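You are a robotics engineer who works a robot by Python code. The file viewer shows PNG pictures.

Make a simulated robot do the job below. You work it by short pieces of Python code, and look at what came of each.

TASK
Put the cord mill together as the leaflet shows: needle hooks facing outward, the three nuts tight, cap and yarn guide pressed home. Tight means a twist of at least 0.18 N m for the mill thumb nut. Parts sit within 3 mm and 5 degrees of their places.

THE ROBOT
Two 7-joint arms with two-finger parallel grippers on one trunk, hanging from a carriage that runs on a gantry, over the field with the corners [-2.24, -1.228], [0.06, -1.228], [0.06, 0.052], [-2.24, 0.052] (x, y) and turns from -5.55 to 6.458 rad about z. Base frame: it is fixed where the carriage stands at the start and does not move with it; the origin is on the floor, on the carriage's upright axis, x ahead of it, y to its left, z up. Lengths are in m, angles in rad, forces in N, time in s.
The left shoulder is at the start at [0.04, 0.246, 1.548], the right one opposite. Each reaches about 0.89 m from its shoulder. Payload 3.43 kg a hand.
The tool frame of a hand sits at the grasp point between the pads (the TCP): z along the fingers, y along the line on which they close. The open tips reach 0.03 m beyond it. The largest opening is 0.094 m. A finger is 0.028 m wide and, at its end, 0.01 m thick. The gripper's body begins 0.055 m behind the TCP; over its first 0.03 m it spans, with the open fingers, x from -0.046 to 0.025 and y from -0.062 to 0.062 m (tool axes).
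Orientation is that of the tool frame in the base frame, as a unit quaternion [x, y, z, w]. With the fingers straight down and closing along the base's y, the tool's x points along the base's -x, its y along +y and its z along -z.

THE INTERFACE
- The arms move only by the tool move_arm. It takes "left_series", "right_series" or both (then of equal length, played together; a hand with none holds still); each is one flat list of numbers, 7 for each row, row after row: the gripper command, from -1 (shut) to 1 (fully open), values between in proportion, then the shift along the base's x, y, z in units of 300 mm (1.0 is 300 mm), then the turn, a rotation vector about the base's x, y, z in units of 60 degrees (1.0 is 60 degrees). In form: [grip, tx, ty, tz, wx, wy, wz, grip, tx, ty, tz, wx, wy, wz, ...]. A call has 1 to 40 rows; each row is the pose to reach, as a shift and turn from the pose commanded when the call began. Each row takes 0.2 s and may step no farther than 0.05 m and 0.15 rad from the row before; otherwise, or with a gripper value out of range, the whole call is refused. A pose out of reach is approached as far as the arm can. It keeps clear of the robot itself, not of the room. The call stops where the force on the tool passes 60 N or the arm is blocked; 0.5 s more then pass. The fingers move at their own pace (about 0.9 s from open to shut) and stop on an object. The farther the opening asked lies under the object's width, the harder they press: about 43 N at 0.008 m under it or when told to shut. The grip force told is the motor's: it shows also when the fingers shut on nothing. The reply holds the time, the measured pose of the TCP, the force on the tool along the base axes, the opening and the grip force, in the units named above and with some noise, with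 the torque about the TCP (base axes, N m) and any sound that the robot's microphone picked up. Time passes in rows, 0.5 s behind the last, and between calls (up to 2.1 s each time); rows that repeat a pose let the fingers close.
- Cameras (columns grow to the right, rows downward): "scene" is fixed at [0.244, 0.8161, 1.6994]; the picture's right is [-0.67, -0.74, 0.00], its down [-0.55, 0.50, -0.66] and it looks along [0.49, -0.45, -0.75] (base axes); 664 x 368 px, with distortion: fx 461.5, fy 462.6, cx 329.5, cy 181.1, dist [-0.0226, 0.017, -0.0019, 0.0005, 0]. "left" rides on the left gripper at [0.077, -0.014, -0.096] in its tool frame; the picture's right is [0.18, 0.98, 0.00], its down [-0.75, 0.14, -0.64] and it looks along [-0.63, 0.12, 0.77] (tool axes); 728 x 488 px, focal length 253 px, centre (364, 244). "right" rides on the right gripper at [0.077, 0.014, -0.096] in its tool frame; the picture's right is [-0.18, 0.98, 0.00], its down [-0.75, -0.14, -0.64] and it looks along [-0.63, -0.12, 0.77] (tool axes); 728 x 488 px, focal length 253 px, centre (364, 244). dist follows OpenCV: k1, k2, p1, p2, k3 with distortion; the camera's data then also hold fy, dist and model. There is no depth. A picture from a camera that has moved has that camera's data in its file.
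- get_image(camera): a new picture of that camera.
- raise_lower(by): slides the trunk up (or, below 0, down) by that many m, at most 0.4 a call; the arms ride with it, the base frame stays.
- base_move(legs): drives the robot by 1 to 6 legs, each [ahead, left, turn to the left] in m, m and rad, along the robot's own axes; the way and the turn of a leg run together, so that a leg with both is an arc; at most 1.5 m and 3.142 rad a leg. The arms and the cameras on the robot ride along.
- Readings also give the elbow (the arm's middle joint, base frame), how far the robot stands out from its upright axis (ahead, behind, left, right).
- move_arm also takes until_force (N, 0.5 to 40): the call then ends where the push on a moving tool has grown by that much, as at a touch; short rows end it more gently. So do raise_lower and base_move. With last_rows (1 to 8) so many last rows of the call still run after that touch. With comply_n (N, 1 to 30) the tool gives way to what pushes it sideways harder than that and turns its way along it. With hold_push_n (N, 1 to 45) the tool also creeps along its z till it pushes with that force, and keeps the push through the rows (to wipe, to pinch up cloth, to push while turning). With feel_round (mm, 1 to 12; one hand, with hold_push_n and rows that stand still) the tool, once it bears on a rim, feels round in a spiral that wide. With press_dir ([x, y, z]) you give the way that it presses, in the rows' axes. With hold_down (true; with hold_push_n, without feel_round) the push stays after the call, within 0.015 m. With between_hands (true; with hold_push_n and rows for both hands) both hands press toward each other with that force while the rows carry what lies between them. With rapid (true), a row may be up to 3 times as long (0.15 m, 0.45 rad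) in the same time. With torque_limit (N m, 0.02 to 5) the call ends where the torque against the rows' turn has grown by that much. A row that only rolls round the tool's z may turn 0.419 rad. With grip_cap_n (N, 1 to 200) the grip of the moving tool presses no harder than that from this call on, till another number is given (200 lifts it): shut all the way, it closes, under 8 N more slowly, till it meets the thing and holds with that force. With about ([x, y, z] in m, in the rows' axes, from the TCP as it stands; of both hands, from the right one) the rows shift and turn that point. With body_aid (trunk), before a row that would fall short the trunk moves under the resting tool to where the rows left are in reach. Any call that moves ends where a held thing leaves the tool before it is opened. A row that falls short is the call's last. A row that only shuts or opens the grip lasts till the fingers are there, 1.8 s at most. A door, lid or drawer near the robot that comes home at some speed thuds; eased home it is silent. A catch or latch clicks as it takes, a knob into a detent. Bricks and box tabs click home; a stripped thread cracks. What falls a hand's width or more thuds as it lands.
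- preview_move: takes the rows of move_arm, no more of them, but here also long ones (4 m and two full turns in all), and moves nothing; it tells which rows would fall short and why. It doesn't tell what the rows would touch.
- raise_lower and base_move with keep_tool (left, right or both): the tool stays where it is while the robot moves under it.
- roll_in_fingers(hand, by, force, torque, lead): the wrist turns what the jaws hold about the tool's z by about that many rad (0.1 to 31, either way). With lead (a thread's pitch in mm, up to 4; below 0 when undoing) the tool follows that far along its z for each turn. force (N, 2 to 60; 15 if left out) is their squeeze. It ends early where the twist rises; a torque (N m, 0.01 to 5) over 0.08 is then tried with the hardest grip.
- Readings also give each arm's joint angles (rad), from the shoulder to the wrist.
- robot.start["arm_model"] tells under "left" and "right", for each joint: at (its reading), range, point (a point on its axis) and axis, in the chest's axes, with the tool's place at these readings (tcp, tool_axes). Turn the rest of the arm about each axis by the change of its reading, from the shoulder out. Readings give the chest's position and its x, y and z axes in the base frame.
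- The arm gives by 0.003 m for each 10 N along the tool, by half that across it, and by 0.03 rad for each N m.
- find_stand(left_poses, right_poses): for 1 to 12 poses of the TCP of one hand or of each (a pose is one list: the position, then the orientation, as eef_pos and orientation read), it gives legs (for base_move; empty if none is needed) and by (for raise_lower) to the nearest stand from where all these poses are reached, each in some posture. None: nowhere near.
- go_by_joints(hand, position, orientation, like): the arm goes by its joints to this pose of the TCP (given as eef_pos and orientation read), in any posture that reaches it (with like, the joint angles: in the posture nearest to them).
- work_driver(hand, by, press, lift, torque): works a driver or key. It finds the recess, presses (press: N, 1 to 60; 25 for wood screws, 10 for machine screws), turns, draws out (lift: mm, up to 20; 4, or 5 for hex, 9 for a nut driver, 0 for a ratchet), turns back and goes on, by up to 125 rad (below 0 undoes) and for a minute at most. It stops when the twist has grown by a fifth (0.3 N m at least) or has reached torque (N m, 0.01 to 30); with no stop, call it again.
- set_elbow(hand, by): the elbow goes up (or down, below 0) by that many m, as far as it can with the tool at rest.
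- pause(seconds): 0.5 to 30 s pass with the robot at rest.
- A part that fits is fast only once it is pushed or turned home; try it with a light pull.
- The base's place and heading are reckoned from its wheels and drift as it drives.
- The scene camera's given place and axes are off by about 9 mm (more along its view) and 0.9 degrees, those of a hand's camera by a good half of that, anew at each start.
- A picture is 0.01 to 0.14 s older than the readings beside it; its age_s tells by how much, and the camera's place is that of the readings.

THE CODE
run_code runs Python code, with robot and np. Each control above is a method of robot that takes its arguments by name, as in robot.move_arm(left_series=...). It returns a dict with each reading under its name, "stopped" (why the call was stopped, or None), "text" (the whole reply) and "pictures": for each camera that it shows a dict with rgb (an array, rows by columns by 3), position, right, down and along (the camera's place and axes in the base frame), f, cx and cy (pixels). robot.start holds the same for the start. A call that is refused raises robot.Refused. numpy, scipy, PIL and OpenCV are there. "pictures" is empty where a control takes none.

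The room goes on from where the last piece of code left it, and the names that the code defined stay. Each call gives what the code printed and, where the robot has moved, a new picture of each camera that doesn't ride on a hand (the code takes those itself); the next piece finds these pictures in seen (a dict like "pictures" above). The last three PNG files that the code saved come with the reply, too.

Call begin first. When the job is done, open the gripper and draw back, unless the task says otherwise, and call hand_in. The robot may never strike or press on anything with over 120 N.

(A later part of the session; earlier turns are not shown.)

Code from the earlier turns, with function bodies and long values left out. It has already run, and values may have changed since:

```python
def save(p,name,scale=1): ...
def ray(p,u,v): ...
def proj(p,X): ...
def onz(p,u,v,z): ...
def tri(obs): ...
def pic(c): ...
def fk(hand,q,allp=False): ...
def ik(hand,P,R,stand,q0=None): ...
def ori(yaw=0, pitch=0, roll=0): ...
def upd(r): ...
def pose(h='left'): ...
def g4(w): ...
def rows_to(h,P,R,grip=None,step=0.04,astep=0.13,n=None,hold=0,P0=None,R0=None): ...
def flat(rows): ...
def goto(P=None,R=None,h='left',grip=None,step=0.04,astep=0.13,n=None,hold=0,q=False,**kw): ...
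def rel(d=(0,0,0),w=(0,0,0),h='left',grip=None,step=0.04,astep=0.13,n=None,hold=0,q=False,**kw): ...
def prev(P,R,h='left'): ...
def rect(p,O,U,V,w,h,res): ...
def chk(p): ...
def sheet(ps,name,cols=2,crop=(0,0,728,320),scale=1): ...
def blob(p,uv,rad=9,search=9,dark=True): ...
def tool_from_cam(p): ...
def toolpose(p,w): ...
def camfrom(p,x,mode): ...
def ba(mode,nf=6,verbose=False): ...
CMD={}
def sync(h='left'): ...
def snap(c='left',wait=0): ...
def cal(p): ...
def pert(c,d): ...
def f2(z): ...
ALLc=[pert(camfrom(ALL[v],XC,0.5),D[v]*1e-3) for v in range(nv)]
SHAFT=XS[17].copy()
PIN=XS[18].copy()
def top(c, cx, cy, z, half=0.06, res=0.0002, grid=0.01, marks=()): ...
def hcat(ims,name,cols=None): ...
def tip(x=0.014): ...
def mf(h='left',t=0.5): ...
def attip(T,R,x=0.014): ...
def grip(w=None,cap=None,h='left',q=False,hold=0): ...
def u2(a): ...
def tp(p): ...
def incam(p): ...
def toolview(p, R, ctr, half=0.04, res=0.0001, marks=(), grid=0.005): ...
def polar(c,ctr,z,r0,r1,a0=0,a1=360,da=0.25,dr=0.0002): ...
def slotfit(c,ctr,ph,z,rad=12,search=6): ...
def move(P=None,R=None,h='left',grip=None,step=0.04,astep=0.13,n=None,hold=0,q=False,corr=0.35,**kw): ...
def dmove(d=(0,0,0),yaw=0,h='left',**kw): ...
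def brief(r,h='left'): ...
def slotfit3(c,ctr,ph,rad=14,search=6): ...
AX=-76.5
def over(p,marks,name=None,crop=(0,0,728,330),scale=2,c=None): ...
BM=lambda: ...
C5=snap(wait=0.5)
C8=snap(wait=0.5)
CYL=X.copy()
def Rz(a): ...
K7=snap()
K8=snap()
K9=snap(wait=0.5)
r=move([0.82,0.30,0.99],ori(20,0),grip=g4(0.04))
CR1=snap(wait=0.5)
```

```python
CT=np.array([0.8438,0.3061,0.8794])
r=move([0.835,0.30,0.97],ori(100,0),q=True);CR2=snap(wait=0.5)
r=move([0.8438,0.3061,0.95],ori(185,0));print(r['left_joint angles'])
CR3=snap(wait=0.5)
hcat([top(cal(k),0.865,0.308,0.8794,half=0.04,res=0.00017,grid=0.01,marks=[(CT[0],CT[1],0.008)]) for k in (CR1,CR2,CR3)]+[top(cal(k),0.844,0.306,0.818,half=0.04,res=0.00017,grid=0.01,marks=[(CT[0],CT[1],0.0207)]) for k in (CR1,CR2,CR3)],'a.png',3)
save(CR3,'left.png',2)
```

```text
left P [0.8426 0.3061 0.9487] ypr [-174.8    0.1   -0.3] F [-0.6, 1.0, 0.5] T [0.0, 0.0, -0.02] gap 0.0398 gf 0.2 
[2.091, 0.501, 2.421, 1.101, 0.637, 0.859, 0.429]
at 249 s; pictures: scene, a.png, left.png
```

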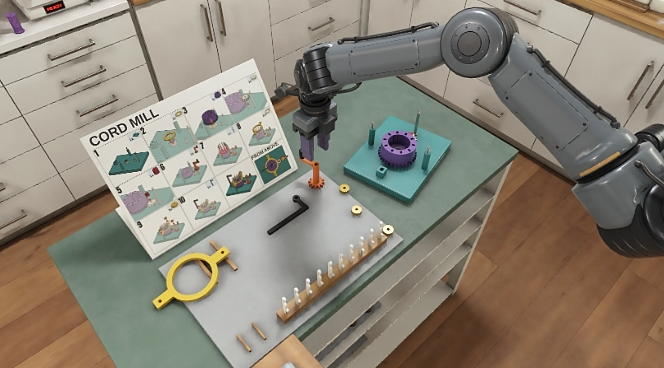

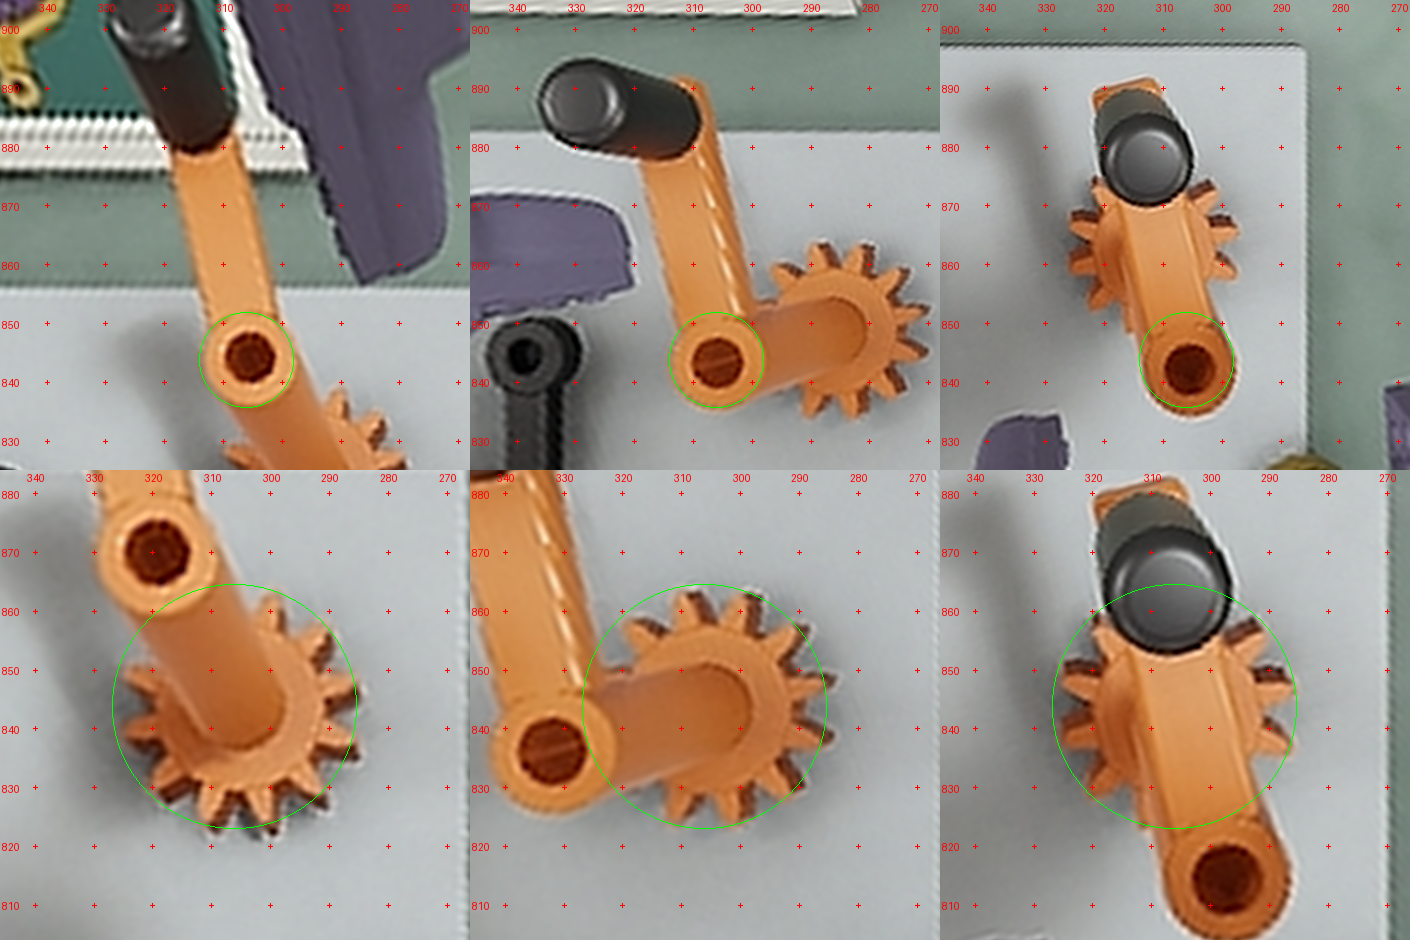

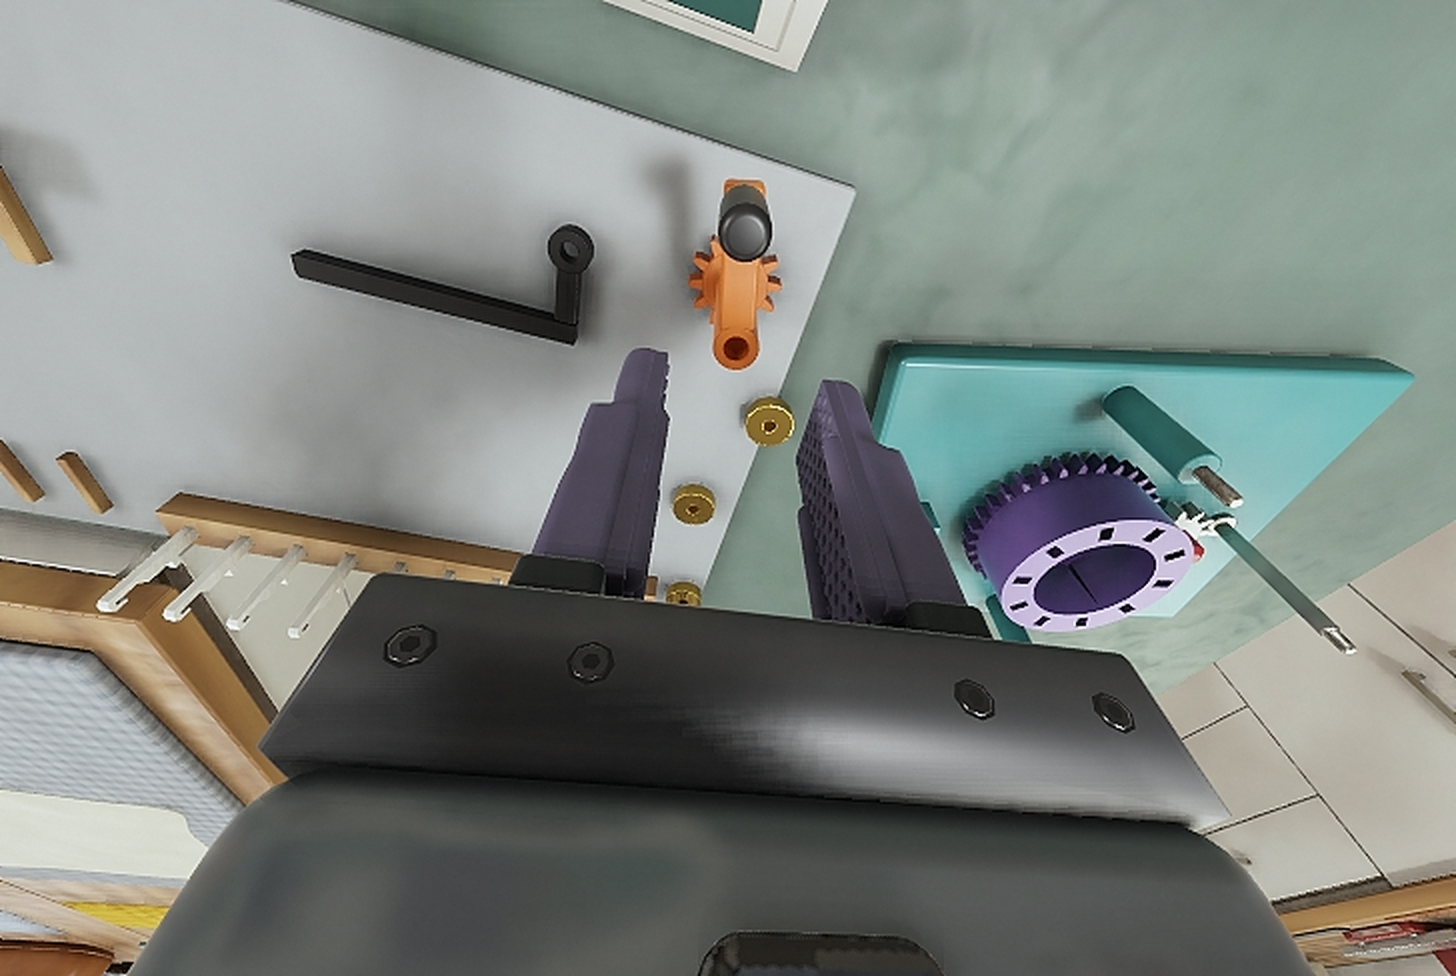

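```python
CT=np.array([0.8433,0.3056,0.880]);o=ori(192.3,0)
T=CT+0.0004*u2(192.3+90)
r=move([T[0],T[1],0.92],o,q=True,step=0.015)
k=snap(wait=0.5);c=cal(k);P,R=tp(k);b=blob(c,proj(c,CT),rad=14,search=6);X=onz(c,*b,0.880);print(X,P)
d=X+0.0004*u2(192.3+90)-P;print(d)
r=dmove([d[0],d[1],-0.035],step=0.005,until_force=3)
r=grip(None,cap=30);print(mf());k2=snap();Pk=tp(k2)[0];print(Pk)
r=dmove([0,0,0.03],step=0.01,q=True);CR4=snap(wait=0.5)
hcat([toolview(CR4,ori(0,0),[-0.01,0,z-Pk[2]],half=0.04,res=0.00012,marks=[(0,0,rr)]) for z,rr in ((0.880,0.008),(0.8182,0.0207))],'a.png');save(CR4,'left.png',2)
```

```text
[0.8429 0.306  0.88  ] [0.8436 0.3051 0.9201]
[-0.0006  0.0005 -0.0401]
left P [0.841  0.3055 0.8854] ypr [-168.1   -0.    -0.2] F [0.5, -0.2, -0.4] T [-0.02, -0.01, 0.0] gap 0.0398 gf 0.1 
left P [0.8409 0.3055 0.8853] ypr [-168.1   -0.    -0.2] F [-0.2, -0.7, -0.1] T [-0.02, 0.0, 0.01] gap 0.0152 gf 27.8 
[-0.25  0.03 -0.15]
[0.8419 0.3049 0.8851]
at 257 s; pictures: scene, a.png, left.png
```

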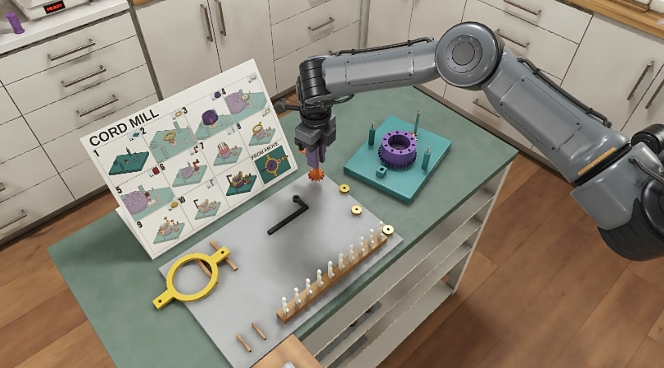

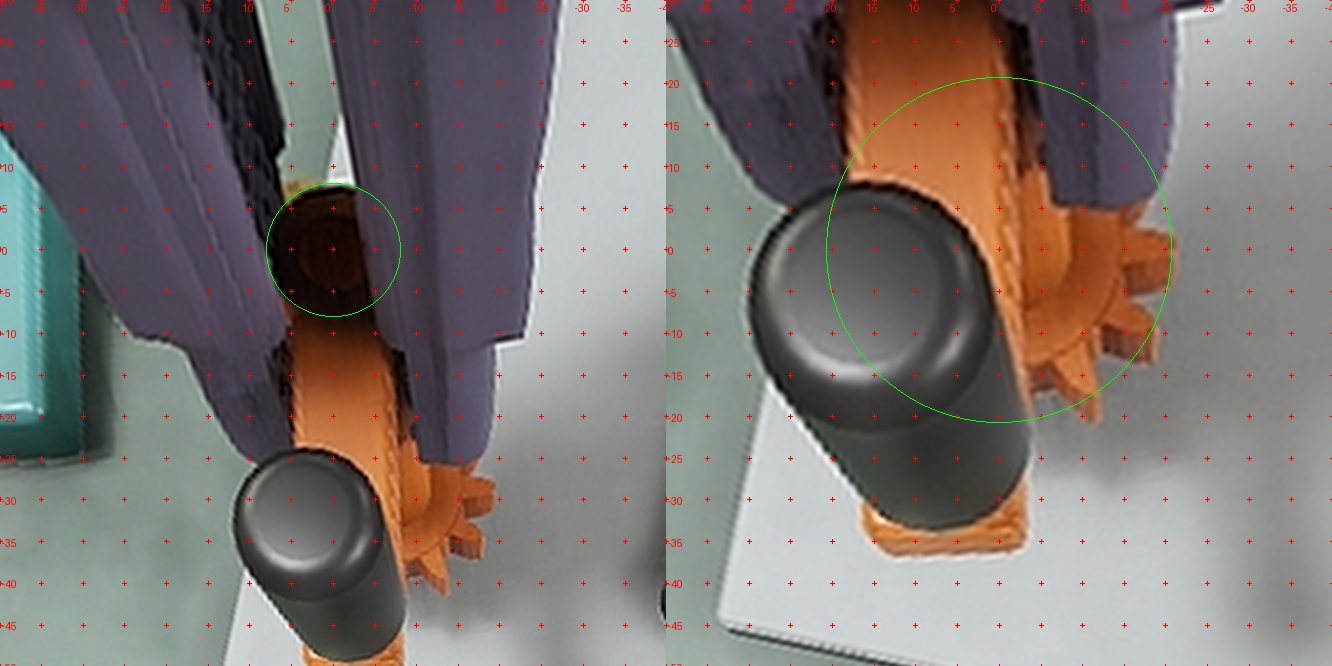

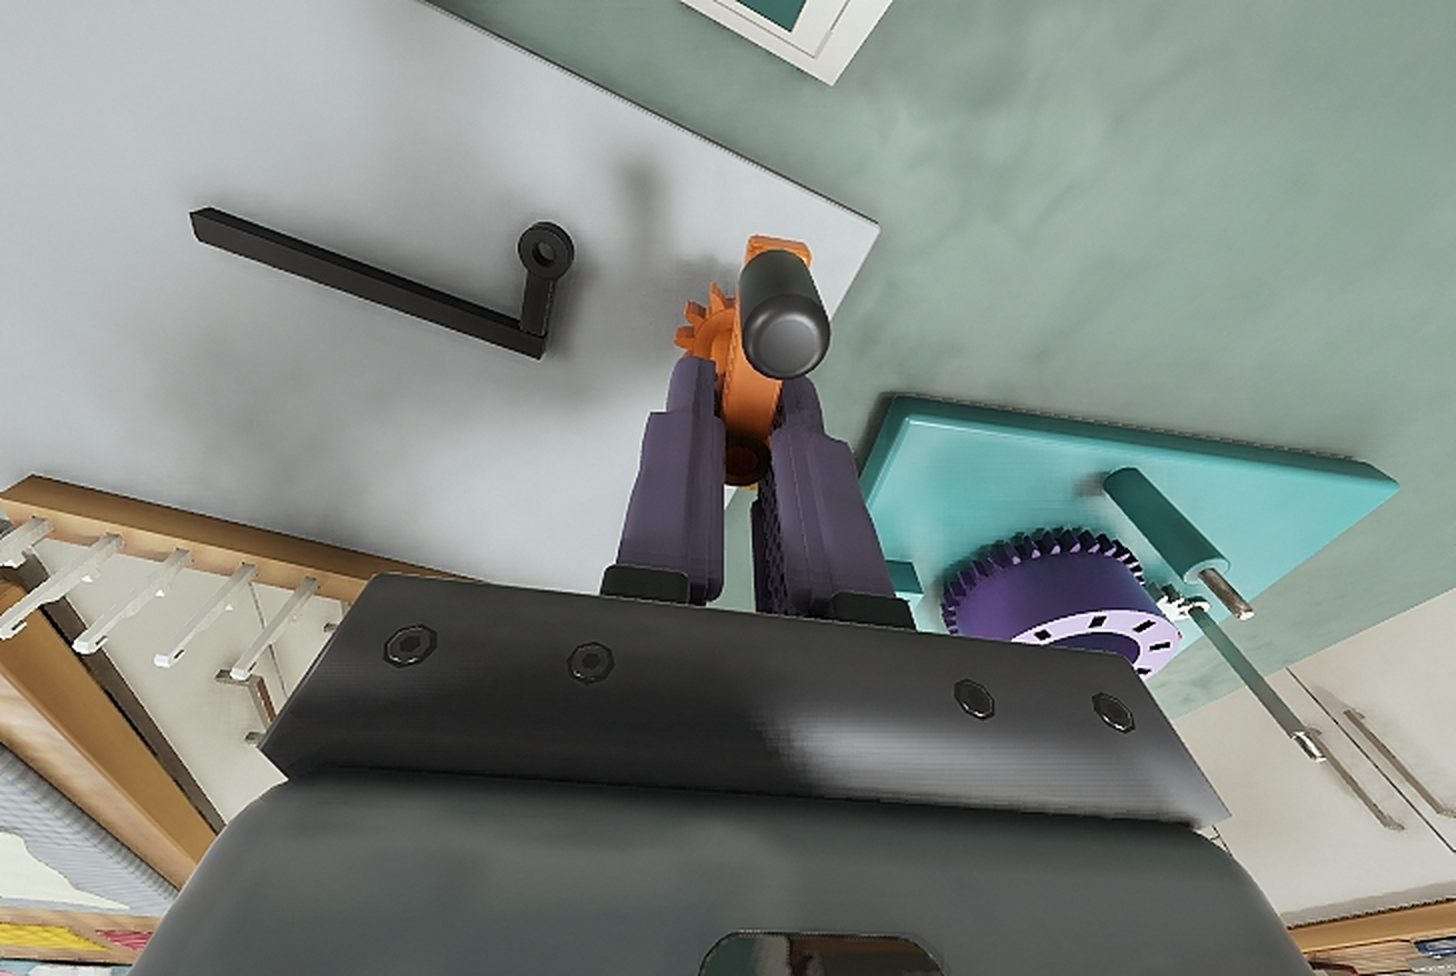

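```python
r=move([0.8433,0.3056,1.015],None,q=True)
o=ori(103.8,0)
off=Rz(103.8)@np.array([0.0001,-0.0005,0]);SHAFT[2]=0.910
side=0.022*u2(103.8+90)
T=SHAFT-off
r=move([T[0]+side[0],T[1]+side[1],1.015],o,step=0.03,q=True)
r=move([T[0]+side[0],T[1]+side[1],0.995],o,step=0.01)
CR5=snap(wait=0.5);P,R=tp(CR5);c=cal(CR5);print((P+off-side-SHAFT)[:2]*1000)
hcat([top(c,SHAFT[0],SHAFT[1],0.910,half=0.02,res=0.00008,grid=0.005,marks=[(SHAFT[0],SHAFT[1],0.002)]),top(c,SHAFT[0],SHAFT[1],0.828,half=0.02,res=0.00008,grid=0.005,marks=[(SHAFT[0],SHAFT[1],0.008)]),top(c,PIN[0],PIN[1],0.838,half=0.025,res=0.0001,grid=0.005,marks=[(PIN[0],PIN[1],0.0207)])],'a.png');save(CR5,'left.png',2)
```

```text
left P [ 0.7661 -0.0158  0.9948] ypr [103.6  -0.1  -0.1] F [0.4, -0.5, -0.5] T [0.02, 0.02, 0.02] gap 0.0152 gf 28.5 
[-0.2932 -1.6285]
at 262 s; pictures: scene, a.png, left.png
```

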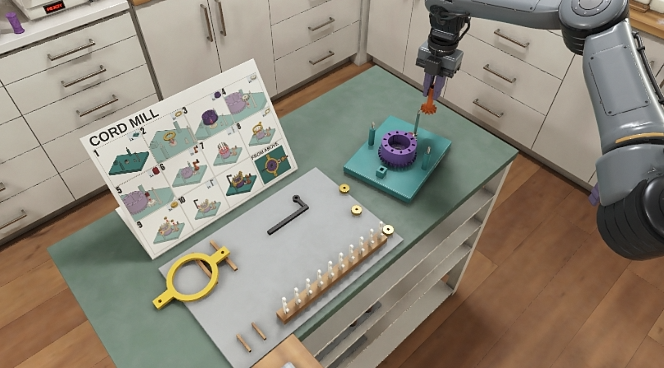

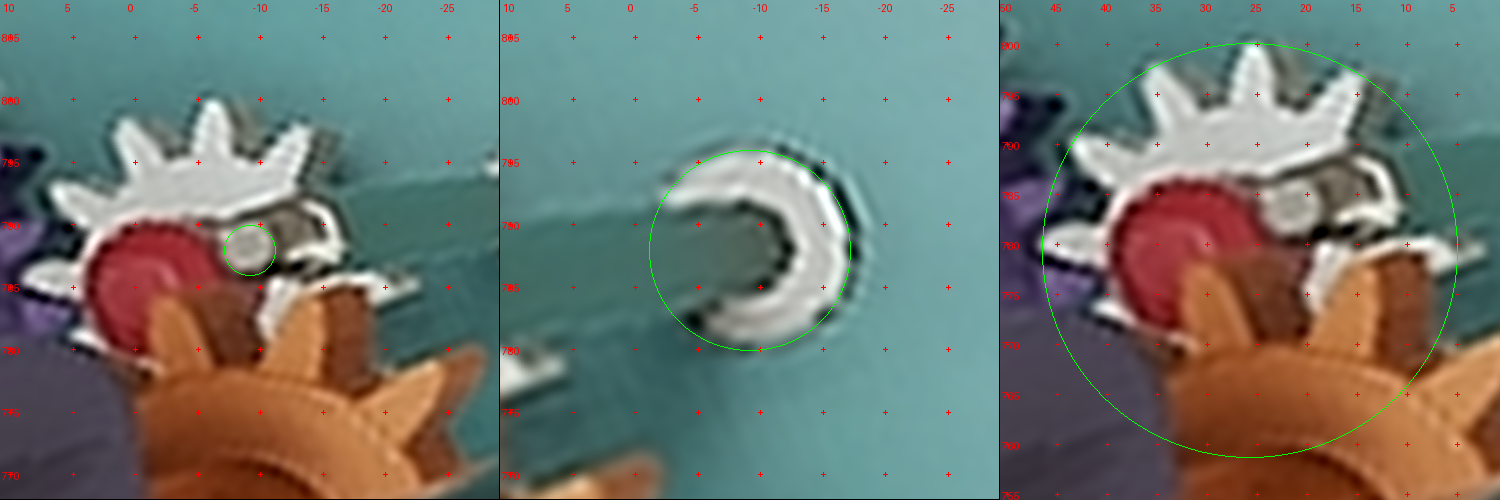

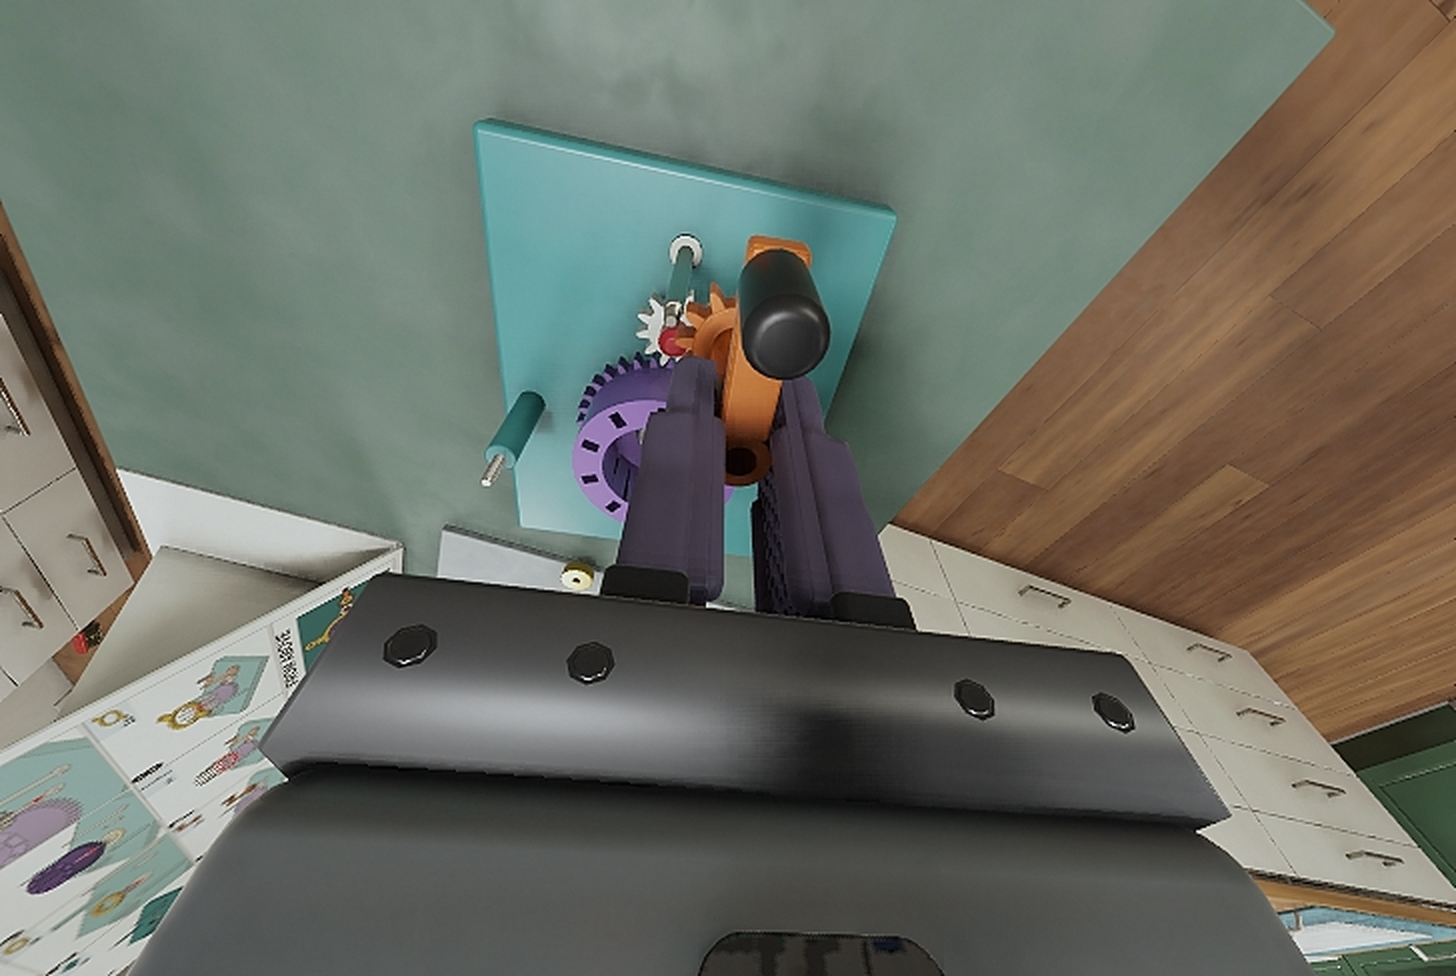

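```python
import datetime
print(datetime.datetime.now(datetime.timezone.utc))
d=SHAFT-(P+off)
r=dmove([d[0],d[1],0],step=0.008)
def creep(ztar,step=0.002,fmax=4,k=0.00012,verbose=True,f0=(0,0,0)):
    # go down in small plain steps, yielding to side loads; returns on push above fmax
    lat=np.zeros(2)
    while CMD['left'][0][2]>ztar+1e-5:
        dz=min(step,CMD['left'][0][2]-ztar)
        r=dmove([lat[0],lat[1],-dz],n=1,hold=2,q=True)
        F=np.array(r.get('left_mean force',r['left_force']))-f0
        if verbose: print('  z %.4f'%r['left_eef_pos'][2],F.round(1),r['left_wrist_torque'],[l for l in r['text'].split('\n') if 'heard' in l] or '')
        lat=F[:2]*k if np.linalg.norm(F[:2])>0.9 else np.zeros(2)
        if F[2]>fmax or r['stopped']: return False,F
    return True,F
r=dmove([0,0,-0.006],q=True)
ok,F=creep(0.965)
CR6=snap();save(CR6,'left.png',2)
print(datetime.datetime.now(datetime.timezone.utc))
```

```text
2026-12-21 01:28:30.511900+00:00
left P [ 0.7881 -0.0076  0.996 ] ypr [103.6  -0.    0. ] F [0.0, -0.3, 0.5] T [0.0, -0.02, 0.03] gap 0.0152 gf 28.3 
  z 0.9876 [-0.4  0.1 -0.2] [-0.03, -0.01, -0.02] 
  z 0.9852 [-0.3 -0.3 -0.2] [-0.02, 0.04, -0.01] 
  z 0.9827 [ 0.1  0.1 -0.1] [-0.02, 0.02, 0.03] 
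  z 0.9801 [-0.   0.1 -0.4] [-0.05, 0.0, 0.02] 
  z 0.9785 [0.1 0.4 0.1] [0.02, 0.0, -0.01] 
  z 0.9774 [-0.   0.5  0.2] [0.02, 0.03, 0.03] 
  z 0.9735 [ 0.6 -0.3 -0.6] [-0.07, -0.03, 0.02] 
  z 0.9737 [ 1.1 -1.2  0.3] [-0.12, -0.08, -0.02] 
  z 0.9719 [ 0.6 -0.7 -0.6] [-0.02, -0.05, 0.0] 
  z 0.9688 [-0.   0.4 -0.5] [-0.01, -0.05, 0.02] 
  z 0.9669 [-0.2 -0.2 -0.4] [-0.02, -0.01, 0.01] 
  z 0.9650 [ 0.4  1.2 -0.1] [0.05, -0.04, -0.03] 
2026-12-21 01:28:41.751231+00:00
at 272 s; pictures: scene, left.png
```

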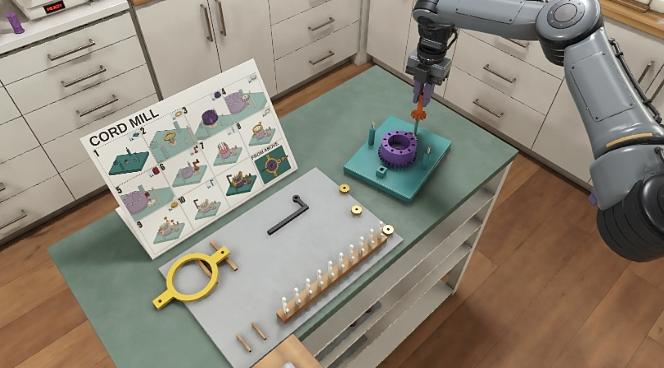

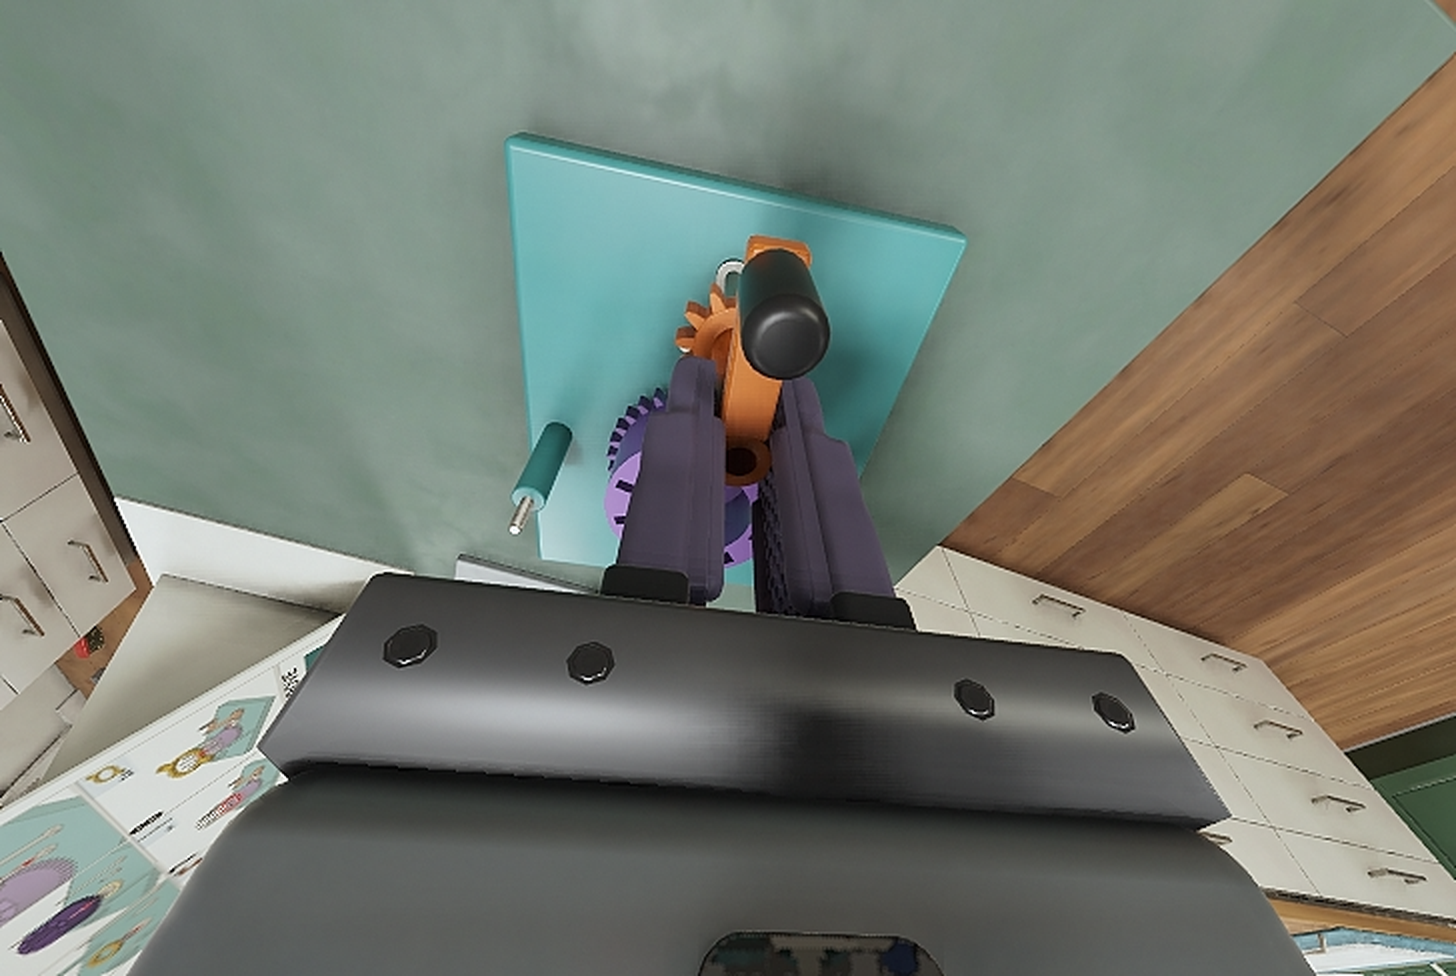

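```python
ok,F=creep(0.919,step=0.004)
if ok: ok,F=creep(0.901,step=0.0015,fmax=3)
print(ok)
CR6=snap();save(CR6,'left.png',2)
```

```text
z 0.9604 [1.1 0.8 0.4] [0.05, -0.07, 0.02] 
  z 0.9566 [ 1.4  0.3 -0.5] [-0.02, -0.05, -0.03] 
  z 0.9527 [ 0.4 -0.1  0.1] [0.0, -0.02, 0.03] 
  z 0.9498 [0.5 0.  0.1] [0.01, -0.03, 0.01] 
  z 0.9435 [ 0.4 -0.7 -0.2] [-0.02, 0.01, 0.0] 
  z 0.9386 [-0.1  0.2 -0.3] [0.03, 0.02, 0.0] 
  z 0.9374 [ 0.3  0.6 -0.5] [-0.03, 0.02, -0.01] 
  z 0.9317 [ 0.1  0.1 -0.4] [-0.03, -0.01, 0.06] 
  z 0.9288 [-0.  -0.3 -0.4] [-0.02, -0.02, -0.04] 
  z 0.9247 [-0.   0.  -0.4] [0.0, 0.0, 0.02] 
  z 0.9208 [ 0.3 -0.2 -0.3] [0.0, -0.03, 0.0] 
  z 0.9191 [-0.5 -0.1 -0.4] [-0.03, 0.04, 0.01] 
  z 0.9172 [-0.1 -0.2 -0.7] [0.0, 0.04, -0.02] 
  z 0.9157 [-0.1 -0.4 -0.2] [0.03, 0.0, -0.01] 
  z 0.9140 [-0.1  0.1 -0.5] [-0.04, 0.02, 0.0] 
  z 0.9129 [-0.   0.1 -0.1] [0.01, 0.01, -0.02] 
  z 0.9124 [-0.1 -1.  -0.3] [-0.01, -0.01, 0.04] 
  z 0.9105 [ 0.3  0.1 -0.4] [-0.02, 0.0, 0.0] 
  z 0.9094 [-0.   0.4 -0.4] [0.01, 0.0, -0.04] 
  z 0.9068 [ 0.1 -0.  -0.1] [-0.04, 0.0, 0.0] 
  z 0.9062 [-0.2 -0.2 -0.2] [0.0, -0.02, 0.03] 
  z 0.9033 [-0.2 -0.2  0.8] [-0.01, 0.02, 0.01] 
  z 0.9034 [0.6 0.8 2.3] [0.04, -0.03, -0.01] 
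  z 0.9033 [-1.7  0.8  7.1] [0.01, 0.07, -0.02] 
False
at 289 s; pictures: scene, left.png
```

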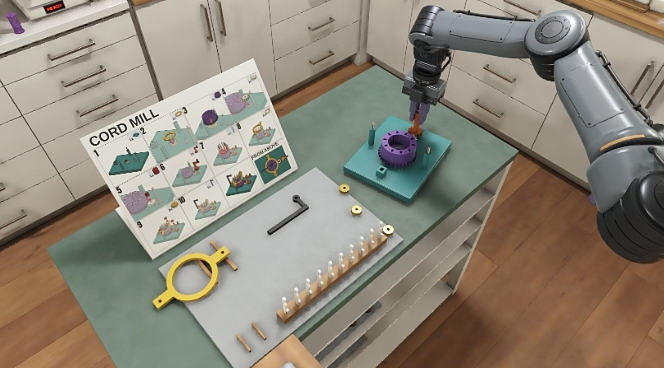

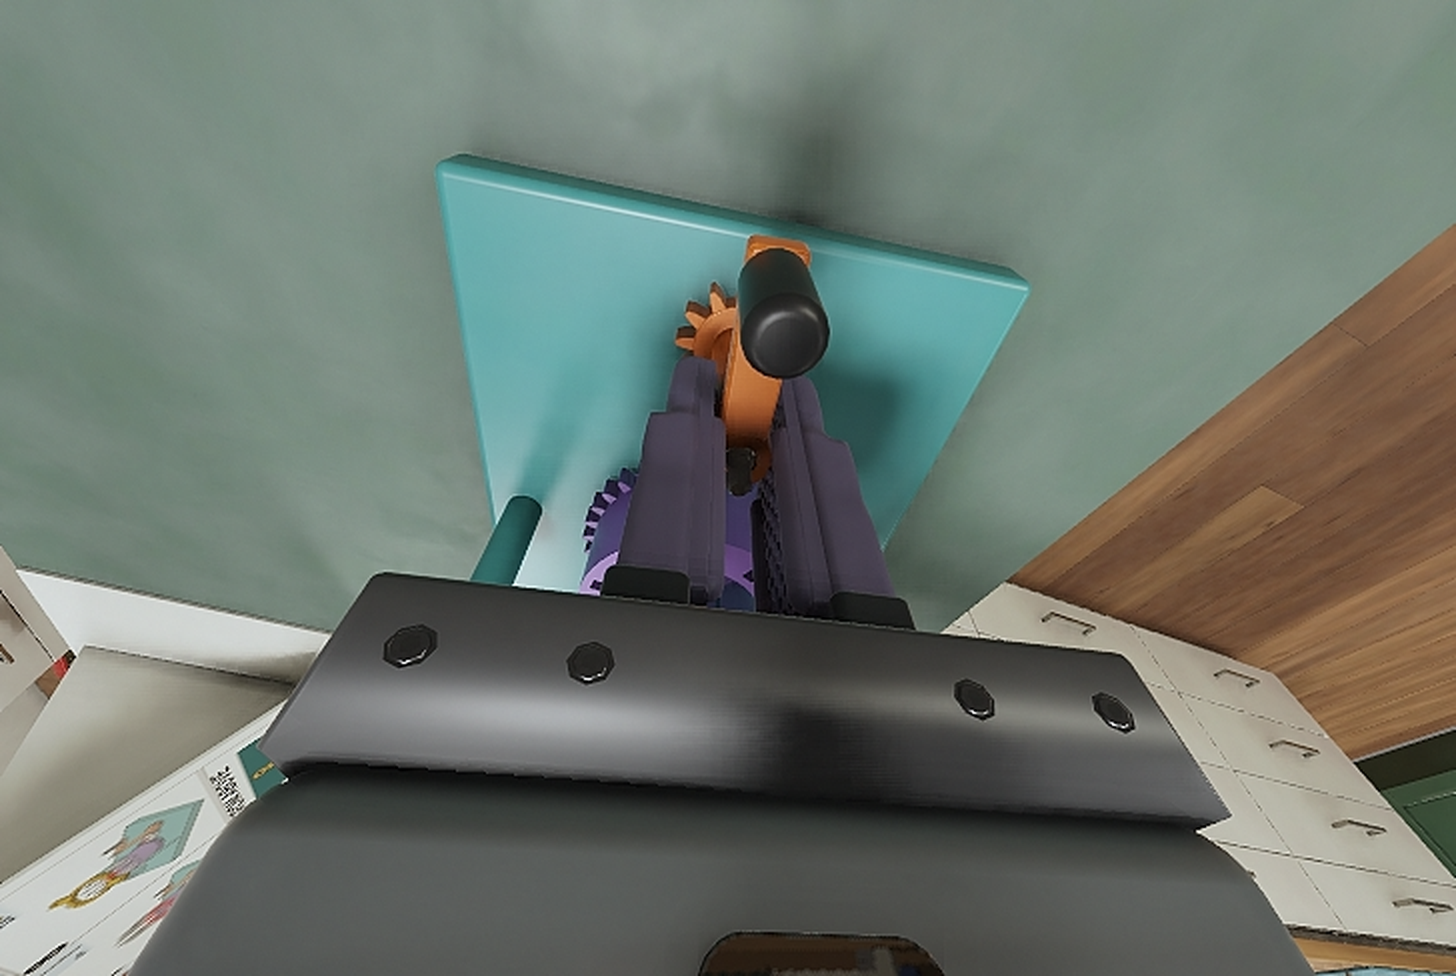

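```python
r=dmove([0,0,0.002],q=True)
r=grip(0.034,cap=200,q=True)
r=dmove([0,0,0.06],step=0.01,q=True)
r=move([0.775,0.045,0.975],ori(20,0),grip=g4(0.06),q=True)
k=snap(wait=0.5);c=cal(k)
top(c,0.782,0.012,0.838,half=0.05,res=0.00013,grid=0.01,marks=[(PIN[0],PIN[1],0.0207),(SHAFT[0],SHAFT[1],0.0207)]).save('a.png')
print(slotfit3(c,CYL,AX,rad=10))
r=move([0.68,0.30,0.98],ori(60,0),q=True)
r=move([0.675,0.36,0.915],ori(90,0));print(r['left_joint angles'])
N1=snap(wait=0.5);save(N1,'left.png',2)
```

```text
(array([0.7649, 0.0907, 0.8731]), np.float64(-76.52098193717202), 9, np.float64(0.07855720862568205))
left P [0.6769 0.3595 0.9145] ypr [89.8 -0.1  0.1] F [-1.5, 0.2, -0.3] T [-0.03, 0.0, 0.0] gap 0.0599 gf 0.0 
[1.939, 0.201, 1.927, 1.766, 1.082, 0.274, -1.367]
at 299 s; pictures: scene, a.png, left.png
```

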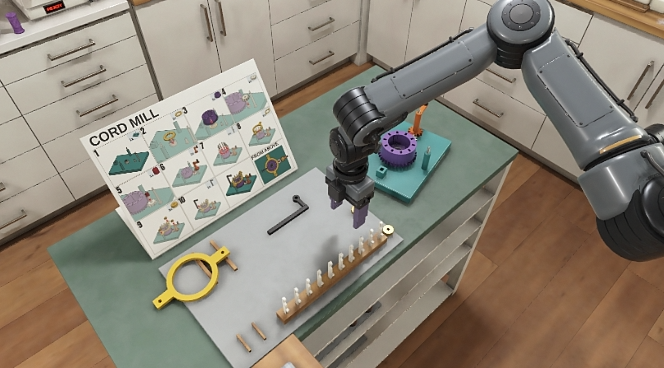

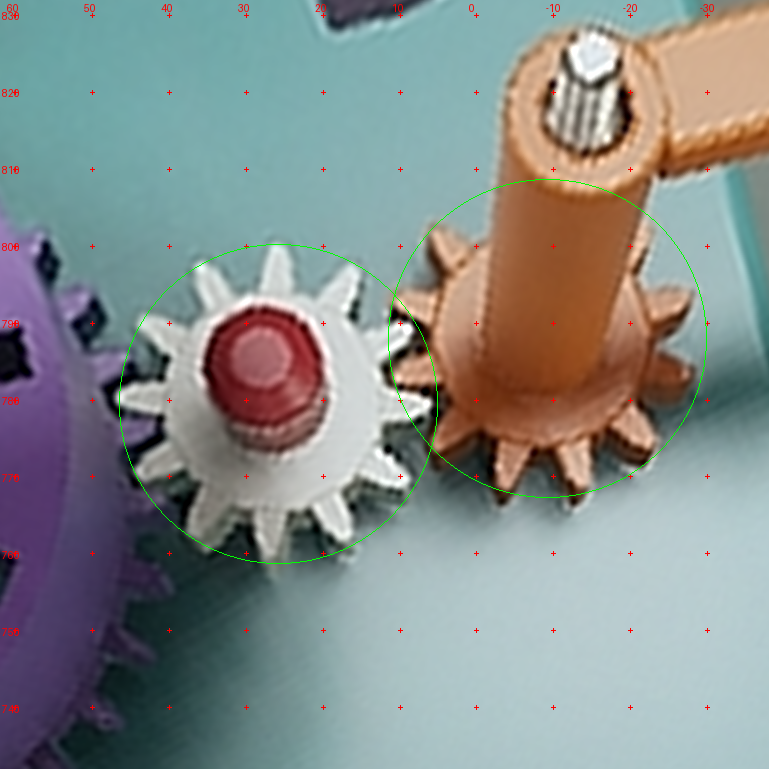

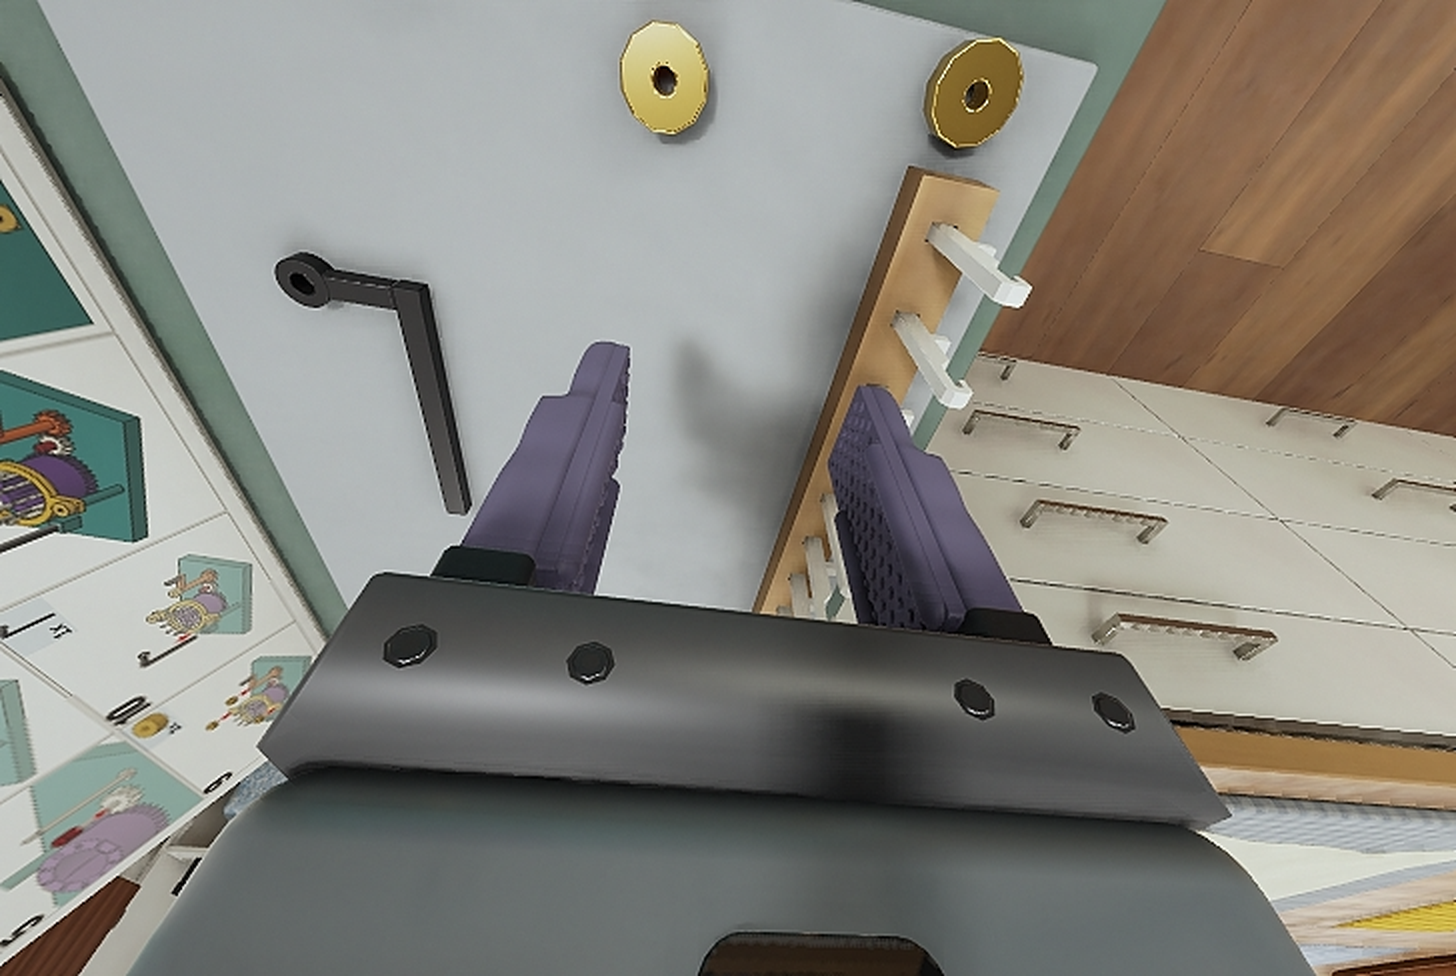

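```python
r=move([0.63,0.30,0.93],ori(90,25),grip=1.0,q=True);N2=snap(wait=0.5)
r=move([0.625,0.37,0.93],ori(90,0),q=True);N2b=snap(wait=0.5)
r=move([0.63,0.38,0.925],ori(0,0),q=True);print(r['left_joint angles']);N3=snap(wait=0.5)
r=move([0.63,0.52,0.925],ori(0,0));print(r['left_joint angles']);N4=snap(wait=0.5)
save(N2,'a.png',2);sheet([N3,N4],'b.png',cols=1,scale=2)
```

```text
[1.738, 0.152, 1.71, 1.887, 1.361, 0.11, -3.007]
left P [0.6315 0.4128 0.9248] ypr [ 0.5 -0.2  0.1] F [-0.2, -0.2, 0.1] T [-0.01, 0.02, 0.0] gap 0.094 gf 0.1 
    left hand out of reach, approached as far as the arm can: row 2 (row 2: joint 5, 7 at its end (1 is at the shoulder); short by 0.035 m and 0.017 rad)
[1.672, 0.241, 1.646, 1.812, 1.45, 0.075, -3.011]
at 308 s; pictures: scene, a.png, b.png
```

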